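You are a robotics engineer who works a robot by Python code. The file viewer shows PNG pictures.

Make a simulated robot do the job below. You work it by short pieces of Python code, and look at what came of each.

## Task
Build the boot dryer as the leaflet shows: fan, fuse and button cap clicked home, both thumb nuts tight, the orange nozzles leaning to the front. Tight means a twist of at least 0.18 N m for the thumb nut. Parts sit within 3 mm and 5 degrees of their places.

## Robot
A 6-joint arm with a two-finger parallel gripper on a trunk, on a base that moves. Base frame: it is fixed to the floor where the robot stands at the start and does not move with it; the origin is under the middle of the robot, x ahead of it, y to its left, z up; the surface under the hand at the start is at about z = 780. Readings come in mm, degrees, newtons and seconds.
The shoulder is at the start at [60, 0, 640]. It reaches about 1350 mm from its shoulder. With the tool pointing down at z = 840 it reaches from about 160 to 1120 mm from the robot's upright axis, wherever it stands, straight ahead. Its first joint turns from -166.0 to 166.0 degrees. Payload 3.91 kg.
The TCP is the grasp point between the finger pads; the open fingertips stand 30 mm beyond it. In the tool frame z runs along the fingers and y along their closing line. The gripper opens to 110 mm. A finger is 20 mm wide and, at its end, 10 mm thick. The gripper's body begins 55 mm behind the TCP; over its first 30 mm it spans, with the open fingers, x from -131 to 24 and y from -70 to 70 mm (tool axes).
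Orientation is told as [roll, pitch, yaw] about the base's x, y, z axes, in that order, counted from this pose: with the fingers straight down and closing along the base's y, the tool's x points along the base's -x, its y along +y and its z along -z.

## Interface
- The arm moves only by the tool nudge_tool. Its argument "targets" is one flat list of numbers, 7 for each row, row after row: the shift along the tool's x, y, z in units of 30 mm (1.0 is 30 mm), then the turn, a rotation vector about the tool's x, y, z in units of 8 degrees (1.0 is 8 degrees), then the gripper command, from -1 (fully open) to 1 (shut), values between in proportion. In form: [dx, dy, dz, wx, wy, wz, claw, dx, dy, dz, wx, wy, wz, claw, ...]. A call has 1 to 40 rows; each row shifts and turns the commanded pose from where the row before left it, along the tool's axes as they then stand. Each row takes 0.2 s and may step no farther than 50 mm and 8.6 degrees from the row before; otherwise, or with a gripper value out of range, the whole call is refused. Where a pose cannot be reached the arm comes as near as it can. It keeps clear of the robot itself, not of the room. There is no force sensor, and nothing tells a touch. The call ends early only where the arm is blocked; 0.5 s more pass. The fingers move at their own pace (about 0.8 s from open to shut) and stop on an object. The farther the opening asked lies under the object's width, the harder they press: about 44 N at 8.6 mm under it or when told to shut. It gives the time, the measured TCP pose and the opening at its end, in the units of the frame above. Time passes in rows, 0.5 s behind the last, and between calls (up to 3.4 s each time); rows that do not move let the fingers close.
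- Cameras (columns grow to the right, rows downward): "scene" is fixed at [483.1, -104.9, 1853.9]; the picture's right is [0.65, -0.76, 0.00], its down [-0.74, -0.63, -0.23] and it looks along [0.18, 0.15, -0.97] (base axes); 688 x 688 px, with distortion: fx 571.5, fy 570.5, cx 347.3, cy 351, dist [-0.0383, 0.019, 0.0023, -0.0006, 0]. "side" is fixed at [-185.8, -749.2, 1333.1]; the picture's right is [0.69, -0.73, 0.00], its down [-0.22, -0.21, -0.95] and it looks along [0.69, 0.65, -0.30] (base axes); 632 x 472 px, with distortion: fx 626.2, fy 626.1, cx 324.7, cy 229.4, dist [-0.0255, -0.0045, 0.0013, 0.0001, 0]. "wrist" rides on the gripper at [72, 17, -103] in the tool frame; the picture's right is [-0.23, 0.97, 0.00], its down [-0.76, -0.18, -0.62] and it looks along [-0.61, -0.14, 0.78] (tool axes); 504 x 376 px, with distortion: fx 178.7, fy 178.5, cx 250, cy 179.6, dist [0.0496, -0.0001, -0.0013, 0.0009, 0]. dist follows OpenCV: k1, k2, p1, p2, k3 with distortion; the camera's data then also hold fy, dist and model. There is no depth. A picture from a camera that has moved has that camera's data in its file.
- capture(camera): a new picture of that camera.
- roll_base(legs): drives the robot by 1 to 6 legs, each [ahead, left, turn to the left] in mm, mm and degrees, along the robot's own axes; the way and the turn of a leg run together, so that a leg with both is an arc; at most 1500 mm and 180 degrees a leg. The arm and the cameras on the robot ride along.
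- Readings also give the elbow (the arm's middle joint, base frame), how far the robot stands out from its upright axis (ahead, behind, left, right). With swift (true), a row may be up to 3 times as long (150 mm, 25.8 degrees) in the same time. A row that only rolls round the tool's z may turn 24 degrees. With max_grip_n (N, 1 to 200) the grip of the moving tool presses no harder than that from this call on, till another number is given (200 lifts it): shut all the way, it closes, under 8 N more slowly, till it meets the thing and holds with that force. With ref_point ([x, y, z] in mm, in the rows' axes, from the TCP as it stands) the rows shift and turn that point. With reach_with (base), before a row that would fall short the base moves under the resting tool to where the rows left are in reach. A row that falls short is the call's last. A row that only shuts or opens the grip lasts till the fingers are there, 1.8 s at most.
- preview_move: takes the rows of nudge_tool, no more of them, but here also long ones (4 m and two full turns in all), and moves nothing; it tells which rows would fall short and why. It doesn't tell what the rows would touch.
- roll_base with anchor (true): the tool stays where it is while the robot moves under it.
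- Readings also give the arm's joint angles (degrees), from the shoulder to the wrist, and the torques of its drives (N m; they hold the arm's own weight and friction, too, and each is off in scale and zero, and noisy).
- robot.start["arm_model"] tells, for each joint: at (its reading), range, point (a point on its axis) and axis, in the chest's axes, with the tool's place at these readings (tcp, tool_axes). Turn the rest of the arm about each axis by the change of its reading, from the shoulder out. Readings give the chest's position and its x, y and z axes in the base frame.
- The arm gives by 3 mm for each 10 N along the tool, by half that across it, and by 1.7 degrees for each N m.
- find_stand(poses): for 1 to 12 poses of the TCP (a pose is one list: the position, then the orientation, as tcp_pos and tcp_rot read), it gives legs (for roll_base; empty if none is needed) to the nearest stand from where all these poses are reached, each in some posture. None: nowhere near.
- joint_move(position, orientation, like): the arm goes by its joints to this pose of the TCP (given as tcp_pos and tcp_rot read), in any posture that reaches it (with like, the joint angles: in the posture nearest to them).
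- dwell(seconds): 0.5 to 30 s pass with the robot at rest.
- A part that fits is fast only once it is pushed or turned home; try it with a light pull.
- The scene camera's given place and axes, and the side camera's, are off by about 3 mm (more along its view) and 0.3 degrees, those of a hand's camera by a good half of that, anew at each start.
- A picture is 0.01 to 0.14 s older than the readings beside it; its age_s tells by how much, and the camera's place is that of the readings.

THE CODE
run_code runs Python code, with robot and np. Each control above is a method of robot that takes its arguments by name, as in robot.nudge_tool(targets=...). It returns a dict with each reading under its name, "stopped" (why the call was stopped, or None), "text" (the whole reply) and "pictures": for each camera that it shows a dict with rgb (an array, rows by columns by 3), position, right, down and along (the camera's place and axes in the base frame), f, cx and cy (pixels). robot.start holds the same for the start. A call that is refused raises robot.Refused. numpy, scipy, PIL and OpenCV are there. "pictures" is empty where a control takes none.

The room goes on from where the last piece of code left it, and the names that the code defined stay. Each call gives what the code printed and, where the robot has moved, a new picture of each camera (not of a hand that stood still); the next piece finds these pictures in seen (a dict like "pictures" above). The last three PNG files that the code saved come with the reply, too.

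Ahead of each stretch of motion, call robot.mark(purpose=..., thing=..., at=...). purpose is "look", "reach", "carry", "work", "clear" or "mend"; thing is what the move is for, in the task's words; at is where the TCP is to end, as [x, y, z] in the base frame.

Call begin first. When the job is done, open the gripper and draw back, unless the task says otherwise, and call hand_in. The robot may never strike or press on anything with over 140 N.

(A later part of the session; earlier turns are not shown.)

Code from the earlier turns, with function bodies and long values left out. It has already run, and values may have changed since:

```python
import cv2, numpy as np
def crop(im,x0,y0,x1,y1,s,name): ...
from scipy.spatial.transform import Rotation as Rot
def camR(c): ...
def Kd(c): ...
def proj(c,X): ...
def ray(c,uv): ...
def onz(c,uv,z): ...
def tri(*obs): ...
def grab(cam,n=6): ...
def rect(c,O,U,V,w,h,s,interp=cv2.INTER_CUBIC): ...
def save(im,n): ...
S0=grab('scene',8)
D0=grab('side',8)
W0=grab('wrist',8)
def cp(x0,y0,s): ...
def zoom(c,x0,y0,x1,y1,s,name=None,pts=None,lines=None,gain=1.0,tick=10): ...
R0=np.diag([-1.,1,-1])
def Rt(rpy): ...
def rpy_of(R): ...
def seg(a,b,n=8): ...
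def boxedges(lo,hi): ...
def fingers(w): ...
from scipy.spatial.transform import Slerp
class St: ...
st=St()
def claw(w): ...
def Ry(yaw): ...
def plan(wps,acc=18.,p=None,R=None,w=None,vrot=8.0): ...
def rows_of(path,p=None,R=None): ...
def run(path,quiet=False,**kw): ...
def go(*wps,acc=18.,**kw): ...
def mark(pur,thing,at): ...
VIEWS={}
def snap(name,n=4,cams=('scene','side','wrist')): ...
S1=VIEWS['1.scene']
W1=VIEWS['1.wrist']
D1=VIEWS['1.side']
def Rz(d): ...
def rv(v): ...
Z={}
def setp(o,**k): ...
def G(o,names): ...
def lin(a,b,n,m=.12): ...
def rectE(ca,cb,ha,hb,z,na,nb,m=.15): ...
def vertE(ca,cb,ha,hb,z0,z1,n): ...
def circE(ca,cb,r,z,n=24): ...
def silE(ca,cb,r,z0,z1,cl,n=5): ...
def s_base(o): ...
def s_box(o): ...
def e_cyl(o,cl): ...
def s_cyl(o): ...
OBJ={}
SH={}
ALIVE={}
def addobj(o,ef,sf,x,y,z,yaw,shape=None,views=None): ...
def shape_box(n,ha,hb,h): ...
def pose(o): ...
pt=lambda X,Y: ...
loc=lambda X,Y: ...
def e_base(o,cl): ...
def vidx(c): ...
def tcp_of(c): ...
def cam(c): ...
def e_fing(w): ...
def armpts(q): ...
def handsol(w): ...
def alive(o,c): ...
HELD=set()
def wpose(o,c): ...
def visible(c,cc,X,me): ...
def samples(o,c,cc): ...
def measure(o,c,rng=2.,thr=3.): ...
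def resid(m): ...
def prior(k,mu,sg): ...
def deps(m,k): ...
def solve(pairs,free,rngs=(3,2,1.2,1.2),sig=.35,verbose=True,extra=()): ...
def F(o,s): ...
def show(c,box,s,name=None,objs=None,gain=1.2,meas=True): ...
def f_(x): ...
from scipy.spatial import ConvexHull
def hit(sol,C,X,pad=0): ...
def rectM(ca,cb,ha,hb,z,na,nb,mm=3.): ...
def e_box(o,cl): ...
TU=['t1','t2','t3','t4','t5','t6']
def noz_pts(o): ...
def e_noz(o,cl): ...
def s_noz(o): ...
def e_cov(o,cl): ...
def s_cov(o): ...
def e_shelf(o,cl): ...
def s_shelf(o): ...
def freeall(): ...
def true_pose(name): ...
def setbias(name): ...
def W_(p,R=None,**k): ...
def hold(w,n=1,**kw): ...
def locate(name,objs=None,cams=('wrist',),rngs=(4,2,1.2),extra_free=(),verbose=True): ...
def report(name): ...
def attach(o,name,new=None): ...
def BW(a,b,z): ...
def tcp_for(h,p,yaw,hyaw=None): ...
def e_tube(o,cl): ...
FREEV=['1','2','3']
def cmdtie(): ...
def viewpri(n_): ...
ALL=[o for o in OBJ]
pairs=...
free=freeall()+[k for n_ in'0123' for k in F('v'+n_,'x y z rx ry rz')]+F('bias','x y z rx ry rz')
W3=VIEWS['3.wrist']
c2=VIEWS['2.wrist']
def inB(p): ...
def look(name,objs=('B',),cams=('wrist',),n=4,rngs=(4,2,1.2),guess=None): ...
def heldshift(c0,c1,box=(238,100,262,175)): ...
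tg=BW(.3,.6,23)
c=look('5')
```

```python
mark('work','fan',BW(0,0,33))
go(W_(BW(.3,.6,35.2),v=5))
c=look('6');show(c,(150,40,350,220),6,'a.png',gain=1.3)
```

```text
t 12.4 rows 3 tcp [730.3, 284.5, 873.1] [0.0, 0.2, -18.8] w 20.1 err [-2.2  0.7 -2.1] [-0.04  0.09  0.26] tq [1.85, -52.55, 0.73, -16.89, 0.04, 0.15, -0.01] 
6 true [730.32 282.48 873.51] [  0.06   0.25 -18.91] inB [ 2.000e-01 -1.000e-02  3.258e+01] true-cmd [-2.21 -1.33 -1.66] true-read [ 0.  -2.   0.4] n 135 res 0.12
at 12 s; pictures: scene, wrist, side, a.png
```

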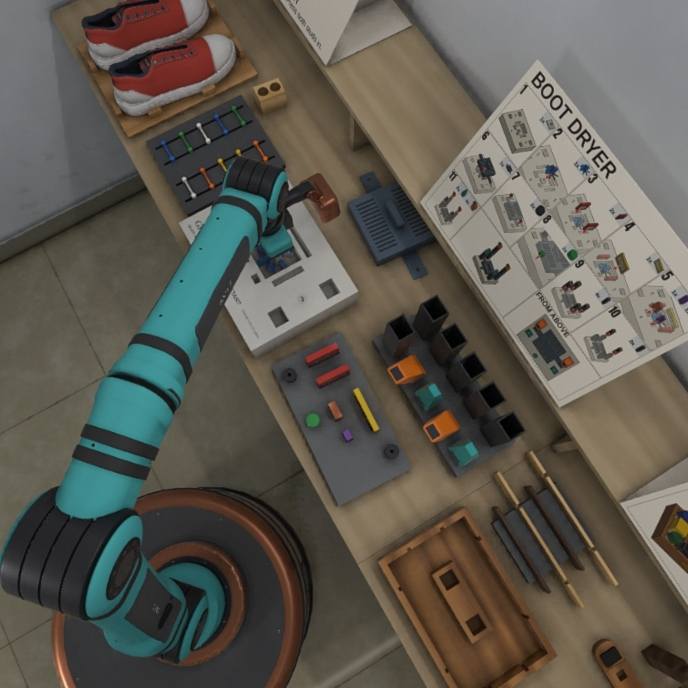

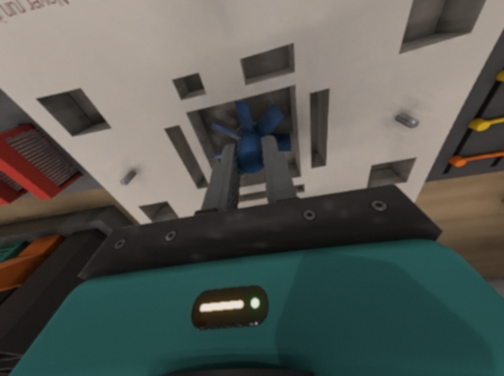

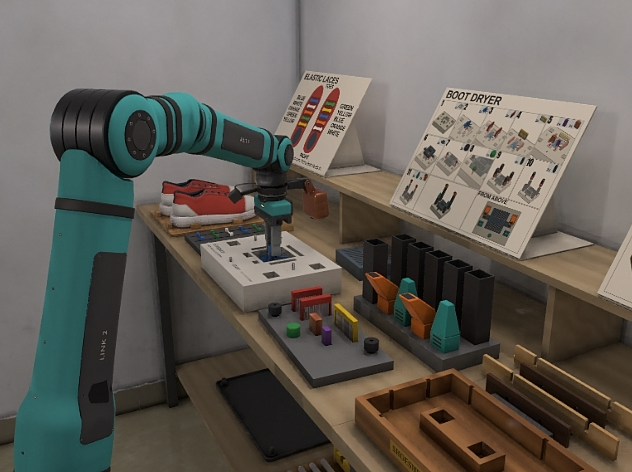

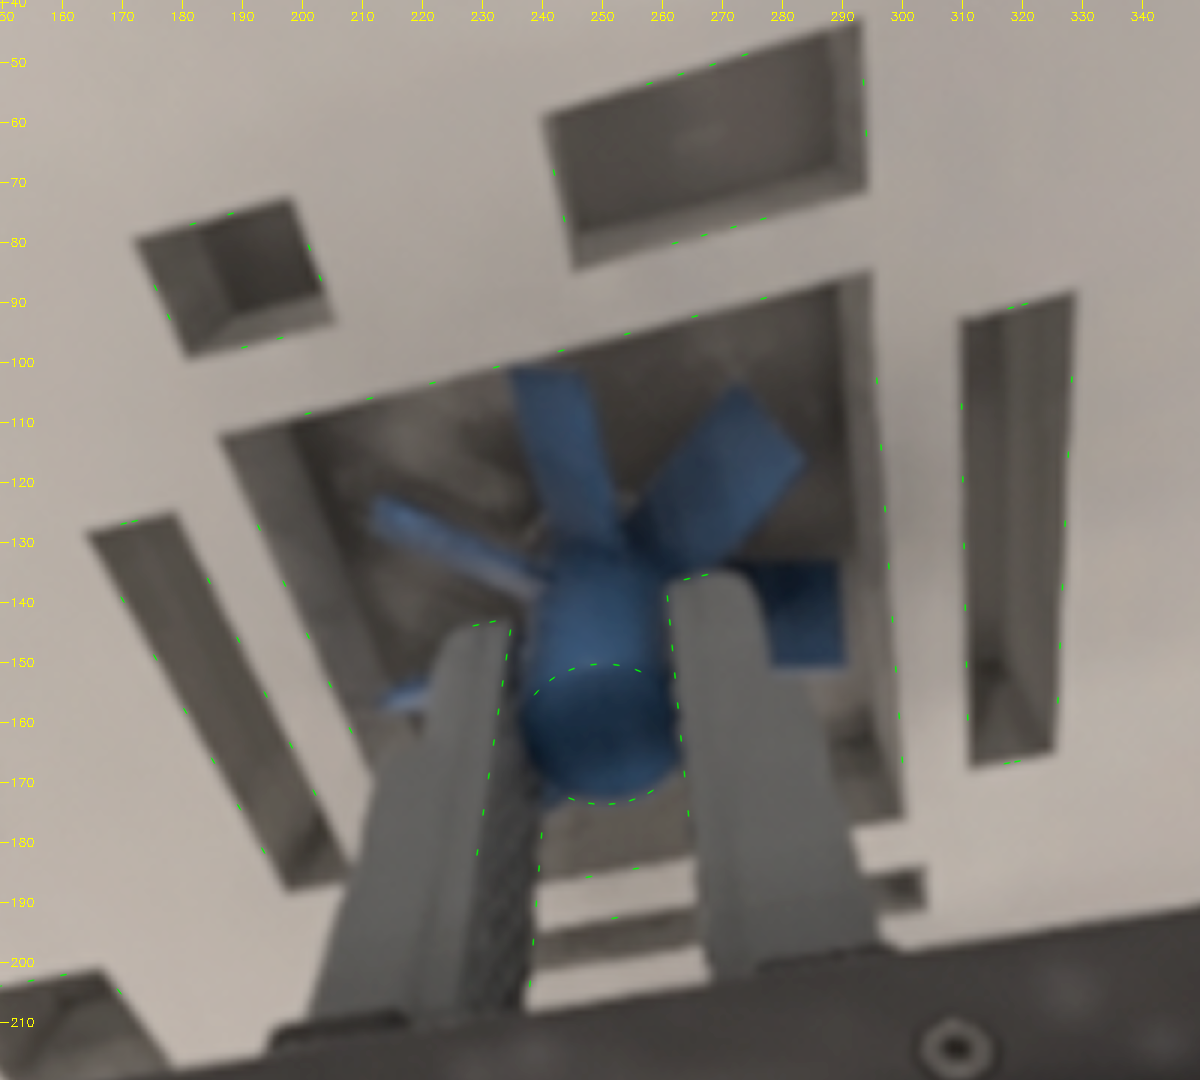

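```python
# depth of the slots from the wrist picture
def depth_at(c,a,b,uv):
    zs=np.arange(0,-45,-.1);X=np.array([BW(a,b,z) for z in zs]);d=np.linalg.norm(proj(cam(c),X)-uv,axis=1);return round(zs[d.argmin()],1),round(d.min(),1)
c=VIEWS['5.wrist']
print('heater slot',depth_at(c,32.2,62.3,(317.3,150.5)),'brown slot',depth_at(c,-47.7,40.3,(288.5,67.3)),'fuse slot',depth_at(c,-48.6,-39.2,(188.6,91.5)),'well',depth_at(c,40,40,(294,161)))
def detach(h,new,name,p=None,yaw=None):
    c=VIEWS[name+'.wrist'];q,R=wpose(h,c);ALIVE[h][1]=vidx(c)
    addobj(new,*OBJ[h],*(q if p is None else p),np.degrees(np.arctan2(R[1,0],R[0,0])) if yaw is None else yaw,SH[h]);ALIVE[new]=[vidx(c)+.01,1e9]
detach('fanH','fanB','6',p=BW(0,0,21.8))
BT=np.array([-1.5,-.5,2.2]);BB=np.array([-2.3,-1.3,1.8]);st.bR=rv((-.05,-.03,.07))
def here(): return st.p+st.bp
def up(p,z): return np.array([p[0],p[1],z])
g=pose('h2')[0]+[0,0,16.5]
mark('clear','fan',up(here(),915));hold(32,quiet=True)
p=here();st.bp=BT.copy()
mark('reach','heater',g)
go(W_(up(p,915),r=30),W_(up(g,915),Ry(Z['h2.yaw']),w=28,r=30),W_(g,v=25))
hold(0)
c=look('7',['T1','h1','filt','brown','fuse','cap','nA','B'],cams=('wrist','side'))
show(c,(100,20,400,220),5,'a.png',gain=1.4)
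```

```text
heater slot (np.float64(-26.6), np.float64(0.3)) brown slot (np.float64(-20.8), np.float64(1.0)) fuse slot (np.float64(-21.8), np.float64(0.7)) well (np.float64(-27.9), np.float64(1.2))
t 15.5 rows 10 tcp [641.8, 83.2, 869.9] [-1.2, -6.4, -22.5] w 28.4 err [-0.9 -0.6 17.5] [-3.63 -5.47  0.34] tq [1.74, -3.65, -0.5, 1.68, 2.2, 3.34, 0.02] 
t 16.2 rows 1 tcp [641.6, 83.3, 869.4] [-1.2, -6.6, -22.6] w 10.8 err [-1.1 -0.5 17. ] [-3.71 -5.65  0.23] tq [1.82, -2.5, -0.2, 1.23, 2.1, 3.17, 0.02] 
7 true [641.49  81.8  868.88] [ -1.12  -6.65 -22.6 ] inB [ -18.02 -218.72   27.95] true-cmd [-1.24 -2.   16.49] true-read [-0.1 -1.5 -0.5] n 224 res 0.31
at 16 s; pictures: scene, wrist, side, a.png
```

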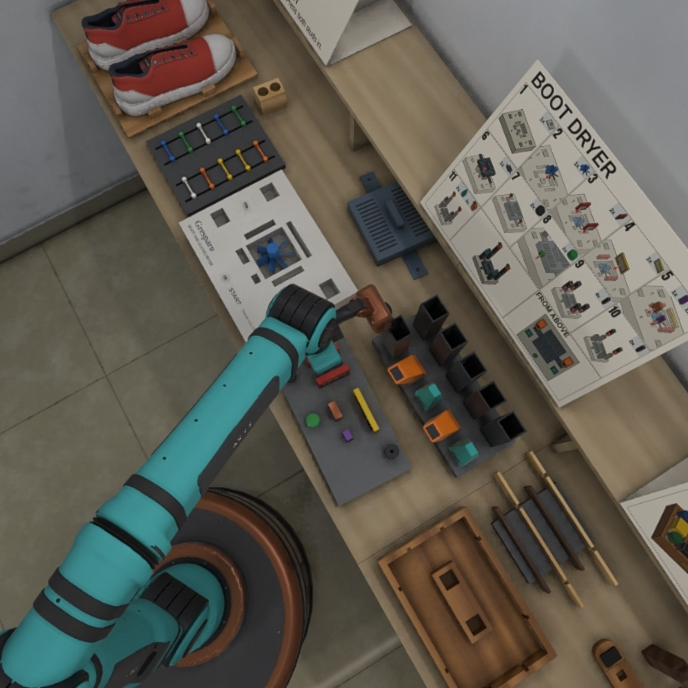

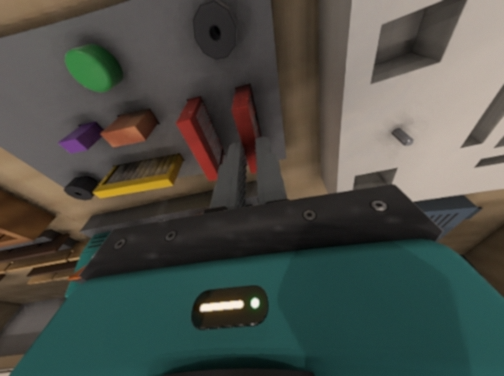

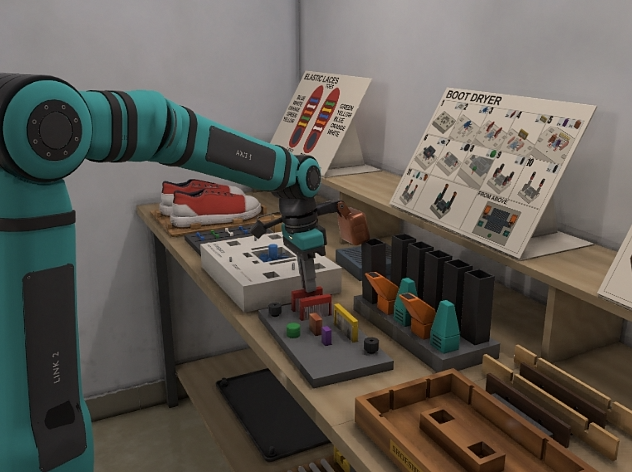

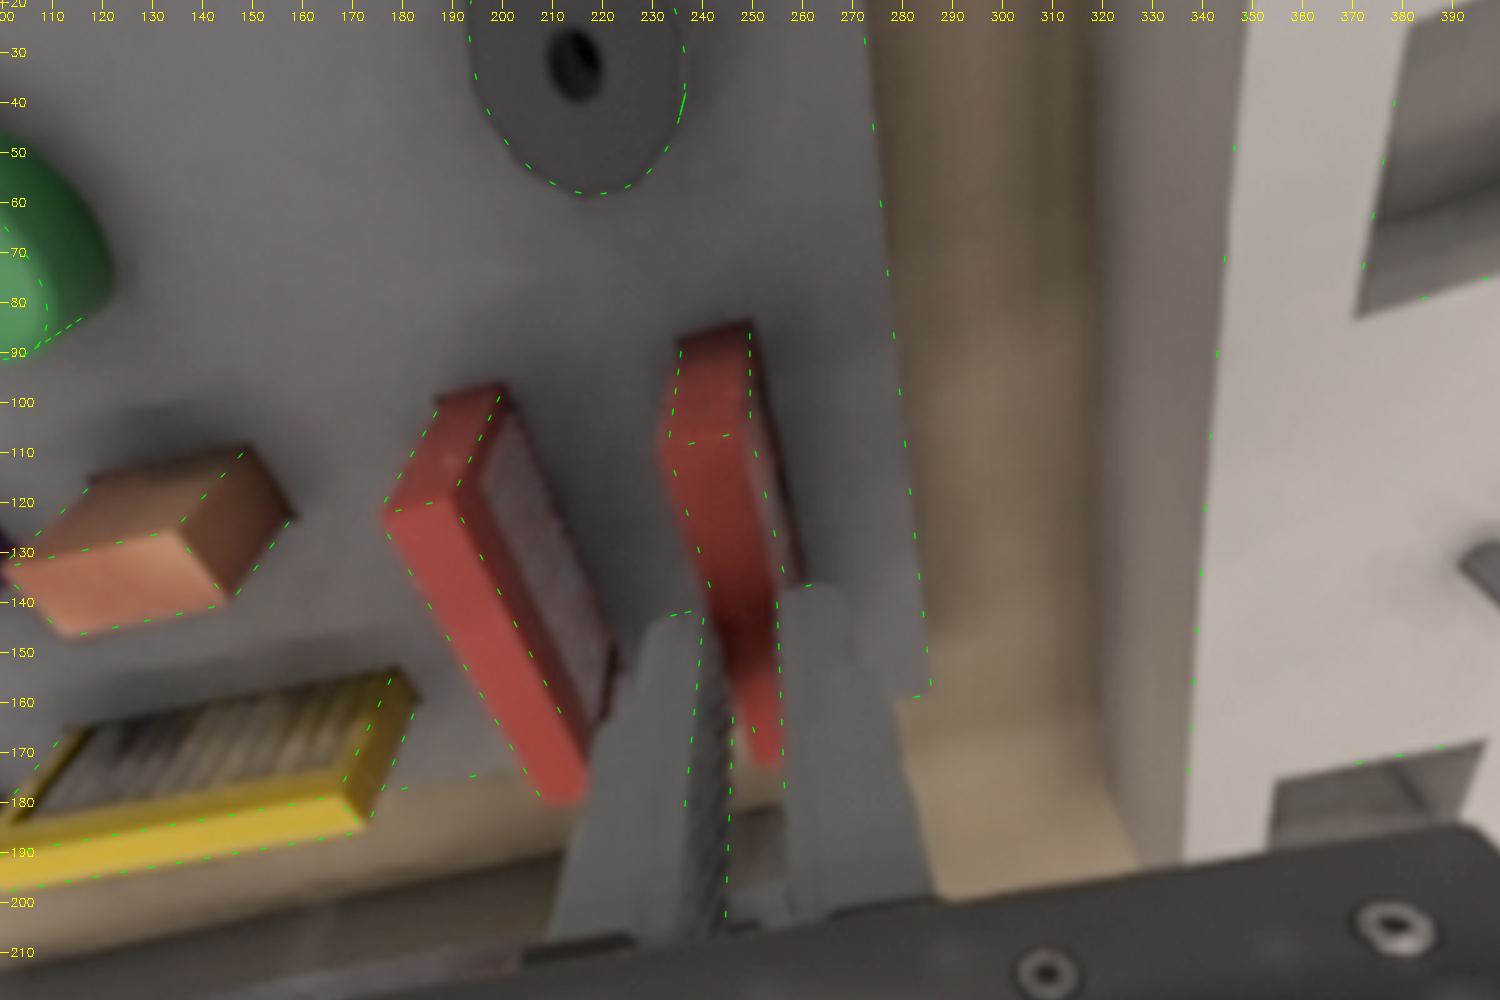

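```python
snap('7',cams=('scene',))
HB={'body':((-25,-53,-100),(25,53,-55)),'brown':((-132,-37,-122),(-86,37,-55)),'arm':((-105,-18,-152),(0,18,-120)),'cam':((60,2,-135),(102,36,-94))}
def handlines(c,keys=HB):
    p,R=tcp_of(c);return [proj(cam(c),e@R.T+p) for k in keys for e in boxedges(*HB[k])]
a=zoom(VIEWS['7.side'],245,180,400,320,6,gain=1.4,lines=handlines(VIEWS['7.side']))
b=zoom(D1,260,180,415,320,6,gain=1.4,lines=handlines(D1))
save(np.hstack([a,b]),'a.png')
a=zoom(VIEWS['7.scene'],330,270,430,370,9,gain=1.4,lines=handlines(VIEWS['7.scene'],['brown']))
b=zoom(S1,360,385,460,485,9,gain=1.4,lines=handlines(S1,['brown']))
save(np.hstack([a,b]),'b.png')
a=zoom(D0,235,0,385,170,6,gain=1.4,lines=handlines(D0))
b=zoom(VIEWS['3.side'],210,110,360,280,6,gain=1.4,lines=handlines(VIEWS['3.side']))
save(np.hstack([a,b]),'c.png')
```

```text
at 16 s; pictures: a.png, b.png, c.png
```

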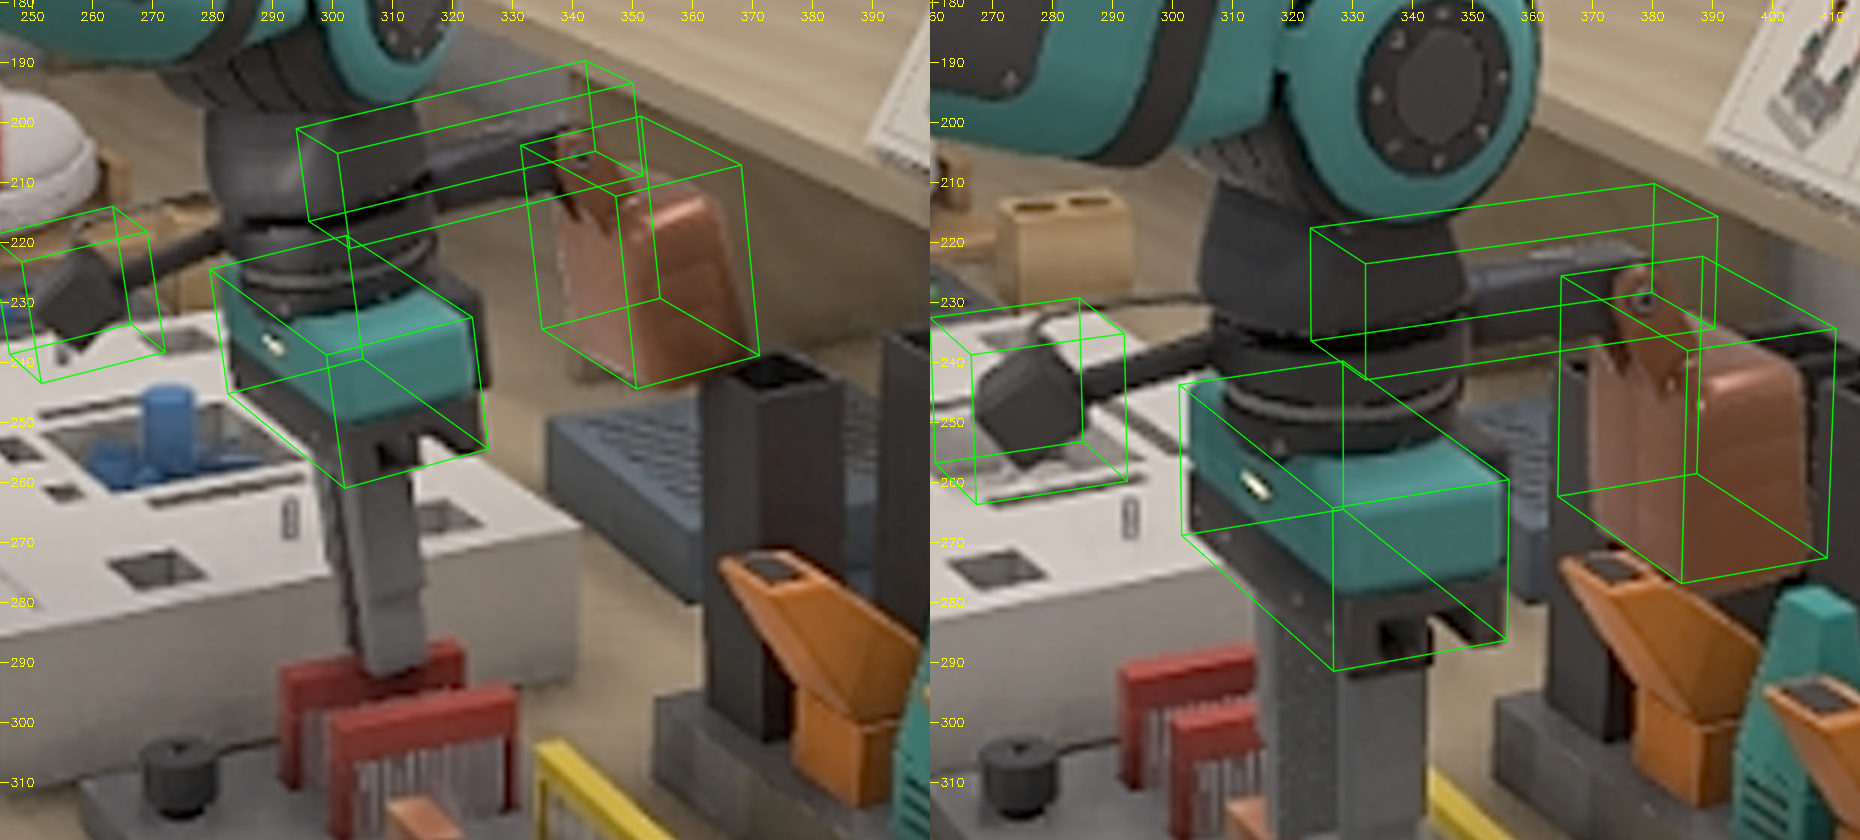

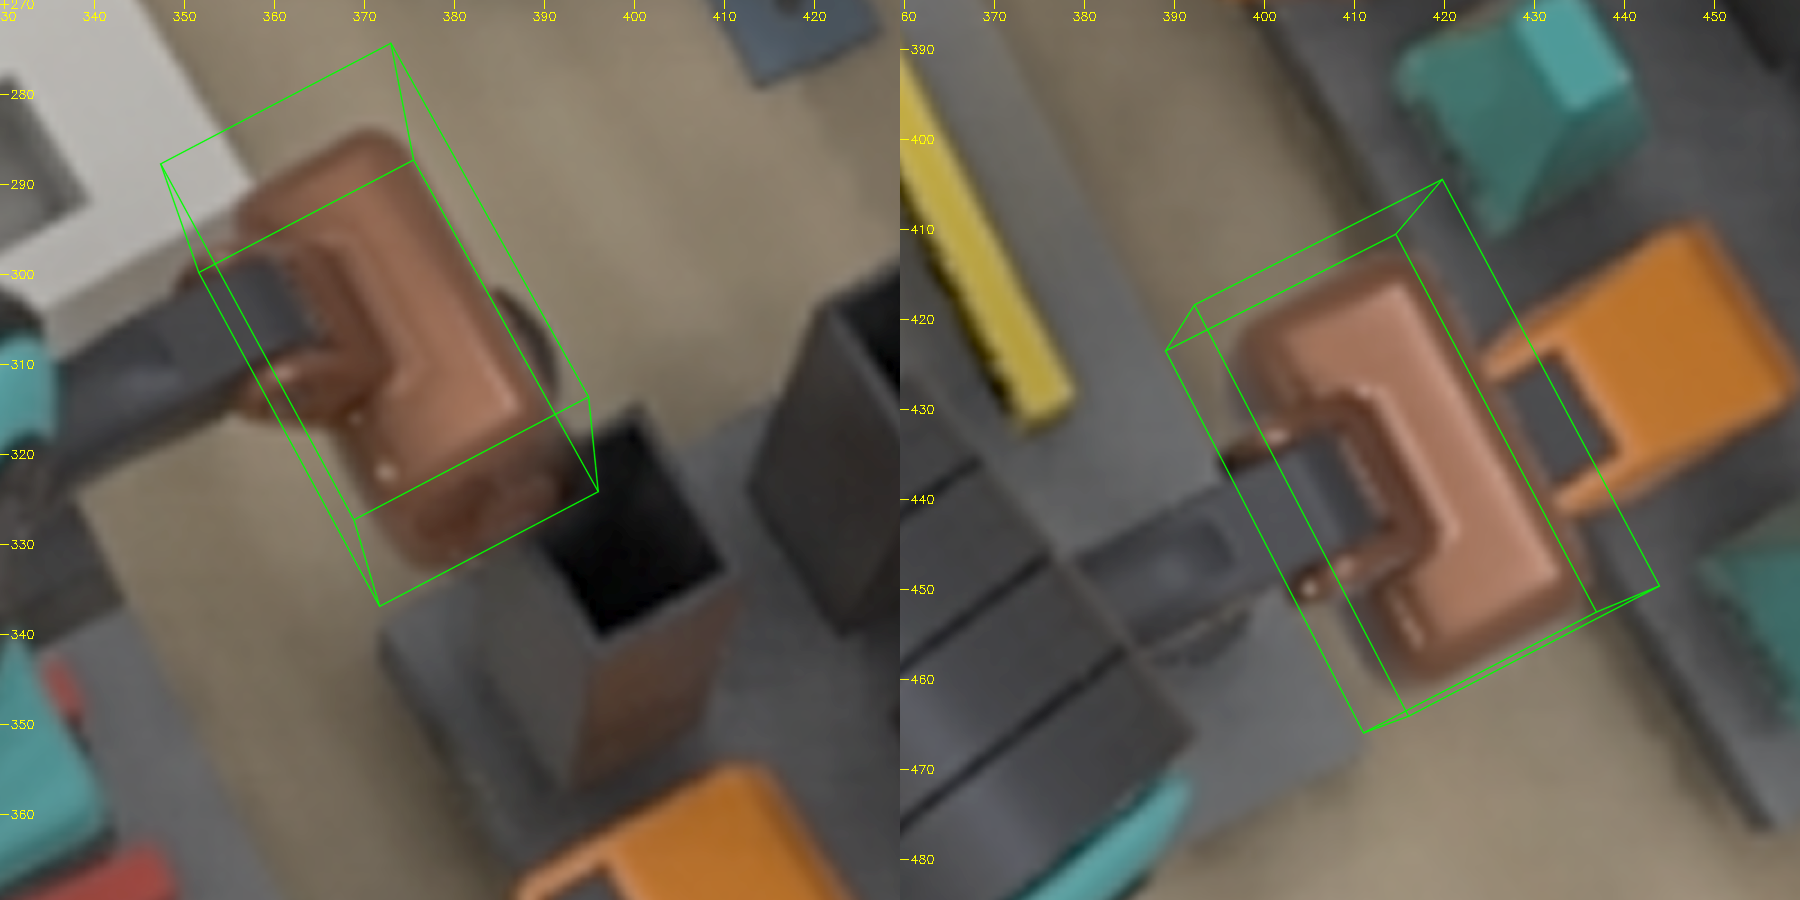

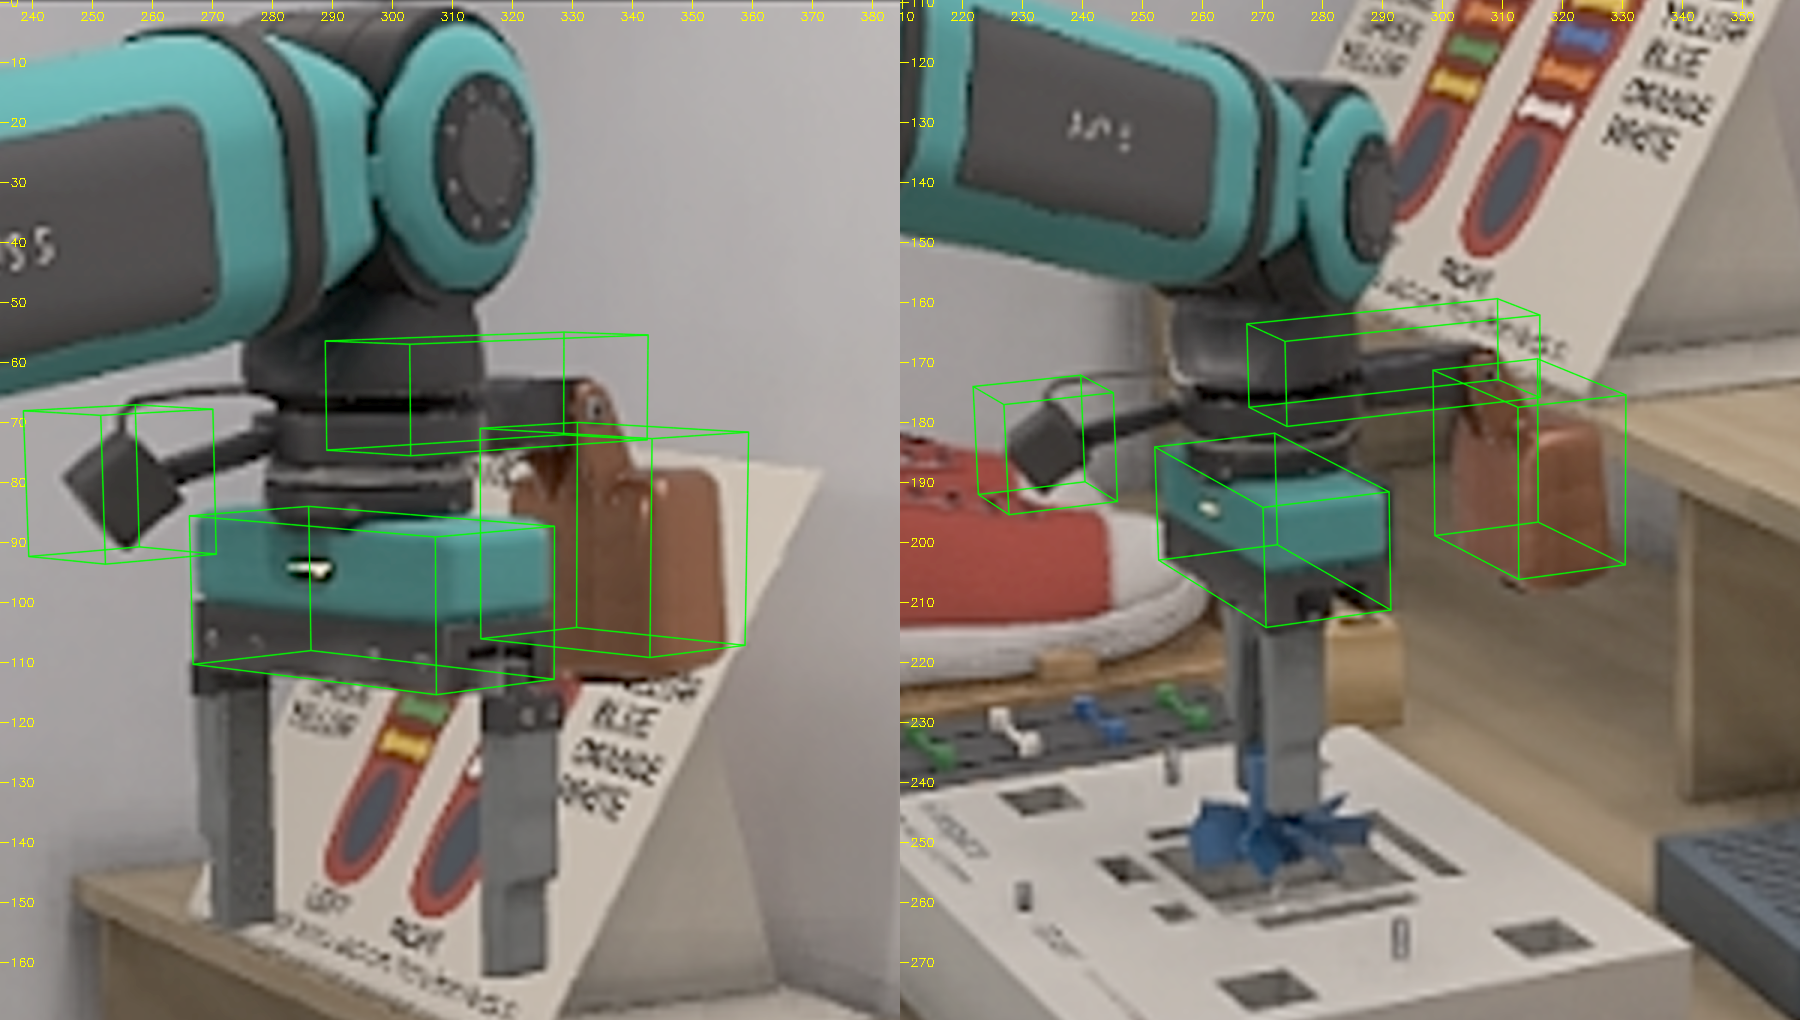

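```python
HB={'body':((-25,-53,-100),(25,53,-55)),'brown':((-133,-37,-116),(-86,37,-45)),'arm':((-105,-16,-142),(0,16,-114)),'cam':((40,2,-140),(98,36,-96))}
def boxpts(lo,hi,d=5.):
    g=[np.linspace(lo[i],hi[i],max(2,int(np.ceil((hi[i]-lo[i])/d))+1)) for i in range(3)];X=np.stack(np.meshgrid(*g,indexing='ij'),-1)
    m=np.zeros(X.shape[:3],bool);m[[0,-1]]=1;m[:,[0,-1]]=1;m[:,:,[0,-1]]=1;return X[m]
t_=np.linspace(0,2*np.pi,40,endpoint=False)
HP={k:boxpts(*v) for k,v in HB.items()}
HP['flange']=np.vstack([np.c_[r*np.cos(t_),r*np.sin(t_),0*t_+z] for z,r in[(-100,35),(-110,35),(-120,37),(-130,38),(-140,41),(-150,41),(-160,40)]])
HP['wrist']=np.vstack([np.c_[np.cos(e)*70*np.cos(t_),np.cos(e)*70*np.sin(t_),0*t_-205+np.sin(e)*56] for e in np.linspace(-1.5,1.5,13)])
def fingpts(w): return np.vstack([boxpts((-10,w/2,3),(10,w/2+10,30),3)*[1,s,1] for s in(1,-1)]+[boxpts((-10,w/2,-45),(10,w/2+15,3),4)*[1,s,1] for s in(1,-1)]+[boxpts((-12,w/2,-62),(12,w/2+16,-42),5)*[1,s,1] for s in(1,-1)])
def sdf(s,X):
    if s[0]=='b':
        lo,hi=np.array(s[1]),np.array(s[2]);q=abs(X-(lo+hi)/2)-(hi-lo)/2
    elif s[0]=='c':
        q=np.c_[np.hypot(X[:,0]-s[1],X[:,1]-s[2])-s[3],abs(X[:,2]-(s[4]+s[5])/2)-(s[5]-s[4])/2]
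    else:
        eq=ConvexHull(s[1]).equations;return (X@eq[:,:3].T+eq[:,3]).max(1)
    return np.linalg.norm(np.maximum(q,0),axis=1)+np.minimum(q.max(1),0)
cS,cD=cam(S1),cam(D0)
lf=[tri((cS,(410+511/4,50+38/4)),(cD,(380+333/5,80+37/5)))[0],tri((cS,(410+42/4,50+606/4)),(cD,(380+47/5,80+618/5)))[0],tri((cS,(410+600/4,50+1428/4)),(cD,(380+703/5,80+892/5)))[0]]
lf.append(lf[0]+lf[2]-lf[1]);lf=np.array(lf);nn=Rz(-18.55)[:,0];print(lf)
ENV={'leaflet':('h',np.vstack([lf,lf[1:3]+nn*200])),'table':('b',(-2000,-2000,0),(2000,2000,781))}
sp=tri((cS,(355.5,147.5)),(cD,(341,243)));print('support',sp)
def obstacles(skip=()):
    O=[(k,np.zeros(3),np.eye(3),s) for k,s in ENV.items()]
    O.append(('support',sp[0],Rz(-18.55),('b',(-2,-2,0),(200,22,150))))
    for o in OBJ:
        if ALIVE[o][1]>=1e9 and o not in HELD and o not in skip:
            p,R=pose(o);S_=OBJ[o][1](o)
            if o=='B':S_=S_+[('c',0,112,3.5,0,18),('c',0,-112,3.5,0,18),('c',-105,0,3.5,0,12)]
            if o in('nA','nB'):S_=[('c',0,0,13,-22,0)]
            O+=[(o,p,R,s) for s in S_]
    return O
def clearance(path,skip=(),fskip=(),held=None,hskip=(),lim=12,sub=3,start=True,bp=None):
    O=obstacles(skip);worst={};prev=(st.p,st.R,st.w) if start else path[0];bp=st.bp if bp is None else bp
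    for i,(p,R,w) in enumerate(path):
        sl=Slerp([0,1],Rot.from_matrix([prev[1],R]))
        for f in np.arange(1,sub+1)/sub:
            q=prev[0]+(p-prev[0])*f+bp;Q=sl(f).as_matrix();parts=dict(HP,fing=fingpts(max(w,clearance.w)))
            if held is not None:parts['held']=held
            for k,X in parts.items():
                Y=X@Q.T+q;cen=Y.mean(0)[None];rad=np.linalg.norm(Y-cen,axis=1).max()
                for o,po,Ro,s in O:
                    if(k=='fing' and o in fskip)or(k=='held' and o in hskip):continue
                    if sdf(s,(cen-po)@Ro)[0]-rad>lim:continue
                    d=sdf(s,(Y-po)@Ro).min()
                    if d<lim and d<worst.get((k,o),(99,))[0]:worst[k,o]=(round(float(d),1),i)
        prev=(p,R,w)
    return dict(sorted(worst.items(),key=lambda a:a[1]))
clearance.w=0
def Rtilt(yaw,tilt,tx=0): return Rz(yaw)@rv((tx,-tilt,0))@R0
def heldpts(h,ext=0):
    q,Q=pose(h);Pn=[]
    for s in OBJ[h][1](h):
        if s[0]=='b':lo,hi=np.array(s[1],float),np.array(s[2],float)
        elif s[0]=='c':lo,hi=np.array([-s[3],-s[3],s[4]]),np.array([s[3],s[3],s[5]])
        else:lo,hi=s[1].min(0),s[1].max(0)
        if not Pn:lo[2]-=ext
        Pn.append(boxpts(lo,hi))
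    return (np.vstack(Pn)@Q.T+q)@R0.T
def safe(wps,acc=18.,minc=2.5,dry=False,kw={},**k):
    path=plan(wps,acc=acc);cl=clearance(path,**k);print('clear',cl)
    if dry:return path
    if cl and min(v[0] for v in cl.values())<minc:raise RuntimeError('too close')
    return run(path,**kw)
print('pose now',clearance([(true_pose('7')[0]-st.bp,true_pose('7')[1],11)],start=False,sub=1))
Rg=Rtilt(Z['h2.yaw'],25);tip=pose('h2')[0]+[0,0,-9.5];g=tip-Rg[:,2]*26
for o in('h1','h2'):
    print(o,clearance([(pose(o)[0]+[0,0,-9.5]-Rg[:,2]*26-st.bp,Rg,28)],start=False,sub=1,lim=25))
mark('mend','heater',g+[0,0,35])
hold(28,quiet=True)
go(W_(here()+[0,0,44],v=25,r=10),W_(g+[0,0,42],Rg))
c=look('8',['T1','h1','filt','brown','fuse','cap','nA','B'],cams=('wrist','side','scene'))
```

```text
[[1079.8   58.4 1213. ]
 [ 940.8  107.9  952.9]
 [ 802.4 -288.8  954.9]
 [ 941.4 -338.3 1215. ]]
support (array([1036.8,  338.3,  778.2]), [3.8, 3.8])
pose now {('brown', 't6'): (-6.6, 0), ('fing', 'h2'): (-0.3, 0)}
h1 {('fing', 'h1'): (8.0, 0), ('fing', 'h2'): (12.2, 0), ('fing', 'brown'): (21.1, 0), ('fing', 'filt'): (21.4, 0), ('fing', 'T1'): (23.3, 0)}
h2 {('fing', 'h2'): (8.0, 0), ('fing', 'h1'): (12.2, 0), ('fing', 'T1'): (23.3, 0)}
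t 19.1 rows 8 tcp [630.0, 88.2, 894.1] [-0.1, -24.9, -22.9] w 27.6 err [-2.6  0.1  2.1] [-0.09  0.1  -0.04] tq [1.14, -21.46, -0.31, -14.94, -0.11, -0.72, 0.07] 
8 true [630.12  86.33 893.36] [ -0.11 -24.87 -22.76] inB [ -30.24 -218.16   52.43] true-cmd [-2.48 -1.74  1.41] true-read [ 0.1 -1.9 -0.7] n 269 res 0.27
at 19 s; pictures: scene, wrist, side
```

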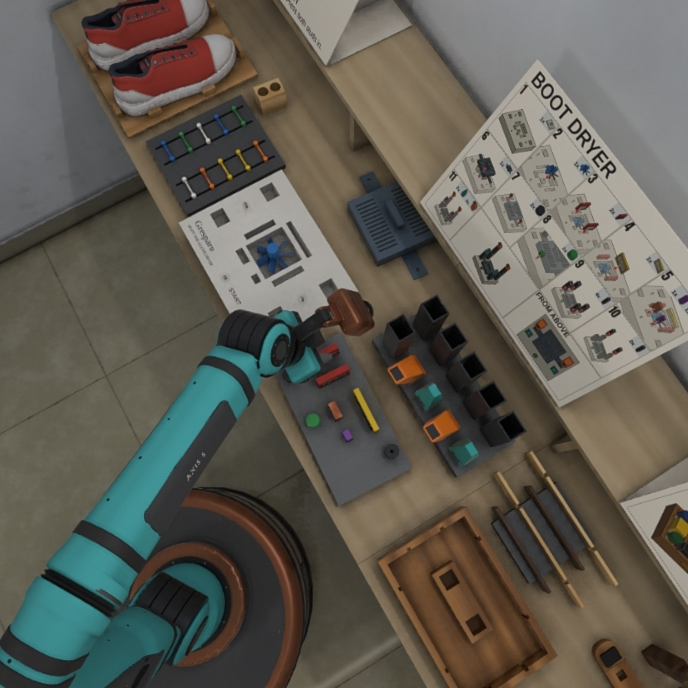

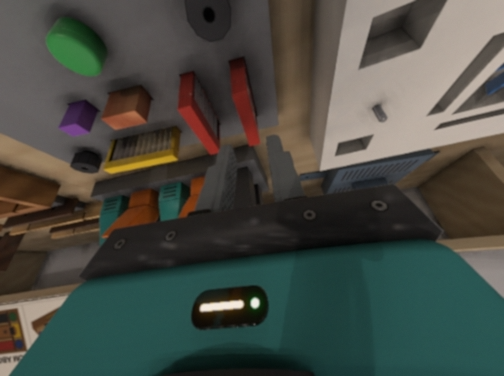

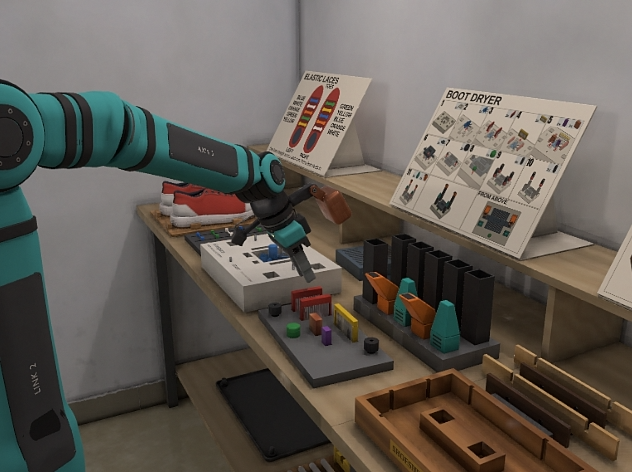

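```python
def diffim(a,b,box,s):
    d=np.clip(128+3*(a['f32']*b['f32'].mean()/a['f32'].mean()-b['f32']),0,255).astype(np.uint8);return zoom(d,*box,s)
save(np.hstack([diffim(VIEWS['3.scene'],VIEWS['8.scene'],(270,280,540,510),3.5),diffim(VIEWS['3.side'],VIEWS['8.side'],(250,190,520,420),3.5)]),'a.png')
def reborn(o,new,at):
    addobj(new,*OBJ[o],*G(o,'x y z yaw'),SH[o]);ALIVE[o][1]=at-.01;ALIVE[new]=[at,1e9]
reborn('h2','h2b',7.5);ALIVE['h2'][1]=6.9
FREEV[:]=['1','2','3','8']
def allpairs(names): return [(o,VIEWS[n_]) for n_ in names for o in list(OBJ)+['fin'] if not(o=='fin' and VIEWS[n_]['kind']=='scene') and (o=='fin' or alive(o,VIEWS[n_])) and o not in HELD]
CALV=['0.scene','1.scene','0.side','1.side','0.wrist','1.wrist','2.wrist','3.wrist','3.side','3.scene','5.wrist','7.wrist','7.side','8.wrist','8.side']
def vfree(names): return [k for n_ in sorted(set(VIEWS[x]['name'] for x in names)) for k in F('v'+n_,'x y z rx ry rz')]
free=freeall()+vfree(CALV)+F('bias','x y z rx ry rz')+F('h2b','x y z yaw')+F('fanB','x y z')
solve(allpairs(CALV),free,rngs=(1.5,1.2),extra=[cmdtie])
for n_ in'0123578':report(n_)
show(VIEWS['8.wrist'],(30,0,504,230),3.6,'b.png',gain=1.3)
```

```text
{'0.scene': (765, 0.2), '1.scene': (997, 0.15), '0.side': (1080, 0.16), '1.side': (697, 0.17), '0.wrist': (847, 0.29), '1.wrist': (282, 0.24), '2.wrist': (173, 0.32), '3.wrist': (290, 0.16), '3.side': (968, 0.15), '3.scene': (974, 0.17), '5.wrist': (225, 0.14), '7.wrist': (297, 0.24), '7.side': (875, 0.16), '8.wrist': (462, 0.28), '8.side': (884, 0.17)}
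cscene x=-2.22(0.99) y=-3.99(0.75) z=4.59(1.00) rx=-0.18(0.04) ry=-0.27(0.05) rz=-0.03(0.05)
cside x=0.13(1.21) y=2.54(1.11) z=4.29(0.70) rx=-0.04(0.02) ry=-0.06(0.05) rz=-0.04(0.03)
cwrist x=0.17(0.15) y=0.23(0.13) z=-0.33(0.33) rx=0.05(0.06) ry=0.18(0.05) rz=-0.14(0.05)
fin hx=9.57(0.06) tip=30.05(0.28) dw=0.56(0.04)
B x=730.26(0.43) y=283.45(0.40) z=841.06(0.43) yaw=-19.12(0.06) a0=-129.73(0.15) a1=99.95(0.14) hb=149.98(0.16) well=39.90(0.06) Hb=55.98(0.07) Hl=32.20(0.08) Ht=6.32(0.04) Fa=55.07(0.13) Fl=42.35(0.16) Ft=5.07(0.11) Ta=-54.82(0.09) Tb=24.03(0.10) Tha=7.25(0.05) Thb=16.35(0.09) Ua=-54.80(0.10) Ub=-29.98(0.10) Uha=6.34(0.07) Uhb=9.31(0.09) Sf=-54.80(0.08) Sr=54.99(0.11) Sb=117.83(0.13) Sha=13.86(0.04) Shb=16.88(0.04)
T1 x=578.20(0.37) y=-14.06(0.36) z=797.50(0.45) yaw=-22.98(0.06) ha=74.78(0.11) hb=144.57(0.15)
T2 x=739.25(0.43) y=-128.17(0.42) z=810.04(0.45) yaw=-19.27(0.07) ha=63.95(0.13) hb=149.65(0.17)
filt x=613.35(0.37) y=-45.43(0.37) z=838.62(0.43) yaw=-22.94(0.10) ha=5.08(0.04) hb=41.81(0.10)
brown x=577.43(0.36) y=-2.81(0.36) z=828.54(0.44) yaw=-22.51(0.24) ha=6.85(0.05) hb=15.86(0.07)
fuse x=558.00(0.37) y=-48.79(0.37) z=826.51(0.44) yaw=-22.25(0.44) ha=5.79(0.06) hb=8.79(0.08)
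h1 x=623.82(0.35) y=42.53(0.35) z=838.27(0.43) yaw=-22.81(0.12)
h2 x=641.35(0.36) y=84.00(0.35) z=838.11(0.43) yaw=-22.74(0.19)
g1 x=669.15(0.45) y=-226.38(0.45) z=810.33(2.01) yaw=-18.30(0.31)
g2 x=707.00(0.41) y=-117.18(0.40) z=810.26(2.01) yaw=-19.68(0.25)
o1 x=688.48(0.44) y=-171.70(0.43) z=809.50(2.01) yaw=-19.28(0.20)
o2 x=726.25(0.40) y=-62.21(0.39) z=810.64(2.02) yaw=-19.47(0.19)
t1 x=733.03(0.47) y=-248.60(0.47) z=936.08(0.44) yaw=-19.21(0.27)
t2 x=751.89(0.46) y=-194.12(0.45) z=936.15(0.44) yaw=-18.99(0.25)
t3 x=771.07(0.44) y=-139.33(0.43) z=936.23(0.44) yaw=-19.02(0.21)
t4 x=790.30(0.43) y=-84.57(0.41) z=936.08(0.44) yaw=-18.94(0.23)
t5 x=809.53(0.43) y=-29.91(0.40) z=935.79(0.45) yaw=-19.59(0.28)
t6 x=745.10(0.38) y=-7.66(0.38) z=935.71(0.44) yaw=-19.65(0.24)
fan x=514.75(0.40) y=-97.02(0.40) z=841.05(0.45) r=10.45(0.06)
cap x=538.43(0.36) y=17.48(0.36) z=816.44(0.44) r=12.39(0.03)
nA x=573.18(0.35) y=105.52(0.35) z=819.43(0.44)
nB x=588.19(0.40) y=-128.40(0.39) z=819.59(0.44)
heat ha=31.58(0.05) hb=5.94(0.03)
nut r=12.96(0.04)
tube ha=16.67(0.07) hb=19.76(0.05) ia=13.96(0.05) ib=16.82(0.06)
teal ha=16.79(0.10) hb=20.15(0.09) h1=25.79(2.02) h2=84.85(2.01) ta=6.95(0.07) tb=10.82(0.08)
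oran ha=16.45(0.09) hb=20.17(0.10) h1=28.93(2.02) h2=82.95(2.01) ta=9.53(0.09) tb=16.13(0.10) off=-42.13(0.16)
cov x=950.70(0.54) y=162.13(0.47) z=778.21(0.52) yaw=-24.29(0.07) ha=70.43(0.19) hb=70.86(0.13) h=33.48(0.22) ea=16.85(0.10) eb=128.98(0.20) ka=6.75(0.14) kb=29.14(0.36) kh=54.18(0.54)
sh x=908.64(0.50) z=951.24(0.45) yaw=-18.58(0.06) t=23.53(0.12)
v0 x=-0.19(0.38) y=0.70(0.37) z=0.81(0.41) rx=-0.06(0.05) ry=0.09(0.06) rz=0.04(0.05)
v1 x=-0.12(0.39) y=0.90(0.39) z=0.63(0.37) rx=0.02(0.07) ry=0.08(0.06) rz=-0.15(0.06)
v2 x=0.67(0.40) y=-0.14(0.39) z=-0.55(0.39) rx=0.08(0.09) ry=-0.15(0.07) rz=-0.05(0.06)
v3 x=-0.35(0.41) y=1.17(0.41) z=-1.10(0.36) rx=-0.03(0.05) ry=-0.10(0.07) rz=-0.06(0.05)
v5 x=0.07(0.42) y=-0.95(0.42) z=0.59(0.36) rx=0.05(0.06) ry=0.04(0.07) rz=0.12(0.05)
v7 x=-0.07(0.34) y=-0.70(0.35) z=-0.42(0.35) rx=0.02(0.06) ry=-0.06(0.06) rz=-0.03(0.05)
v8 x=0.10(0.36) y=-1.04(0.35) z=-0.71(0.35) rx=-0.03(0.05) ry=-0.04(0.06) rz=0.09(0.05)
bias x=-1.89(0.45) y=-0.15(0.45) z=1.78(0.46) rx=-0.13(0.09) ry=-0.04(0.09) rz=0.02(0.09)
h2b x=641.03(0.44) y=83.79(0.37) z=838.22(0.46) yaw=-23.27(0.23)
fanB x=729.89(2.52) y=283.13(2.84) z=862.31(1.37)
0 true [ 617.71   82.3  1141.71] [ 0.04  0.09 -0.06] | true-read [-0.19  0.7   0.81] | true-cmd [-0.19  0.7   0.81] [-0.06  0.09  0.04] | given cam in true tool [  74.29   18.29 -104.47] [ 0.13 -0.04  0.09]
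1 true [511.38 -96.1  897.03] [ -0.11  -0.21 -23.05] | true-read [-0.12  0.9   0.63] | true-cmd [-1.62 -0.1   2.03] [-0.18 -0.15 -0.05] | given cam in true tool [  73.43   16.75 -103.87] [ 0.02 -0.11 -0.07]
2 true [514.77 -96.84 851.95] [  0.13   0.29 -23.05] | true-read [ 0.67 -0.14 -0.55] | true-cmd [-1.55  0.24  2.54] [-0.03 -0.08 -0.04] | given cam in true tool [  72.42   17.3  -104.34] [0.01 0.04 0.02]
3 true [729.05 282.47 899.8 ] [ -0.09   0.1  -18.96] | true-read [-0.35  1.17 -1.1 ] | true-cmd [-1.89  0.15  1.12] [-0.16  0.02  0.1 ] | given cam in true tool [  74.23   17.04 -103.6 ] [-0.04  0.01  0.06]
5 true [730.27 283.45 873.69] [  0.04   0.15 -18.98] | true-read [ 0.07 -0.95  0.59] | true-cmd [-2.26 -0.37 10.73] [-0.02  0.03  0.08] | given cam in true tool [  72.85   17.47 -104.2 ] [ 0.05 -0.04 -0.08]
7 true [641.53  82.6  868.98] [ -1.16  -6.65 -22.63] | true-read [-0.07 -0.7  -0.42] | true-cmd [-1.2  -1.2  16.59] [-3.69 -5.71  0.2 ] | given cam in true tool [  73.84   17.64 -104.64] [-0.02 -0.13  0.01]
8 true [630.1   87.16 893.39] [ -0.11 -24.95 -22.8 ] | true-read [ 0.1  -1.04 -0.71] | true-cmd [-2.5  -0.9   1.43] [-0.13  0.06  0.05] | given cam in true tool [  72.94   18.07 -105.02] [-0.02 -0.03 -0.1 ]
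at 19 s; pictures: a.png, b.png
```

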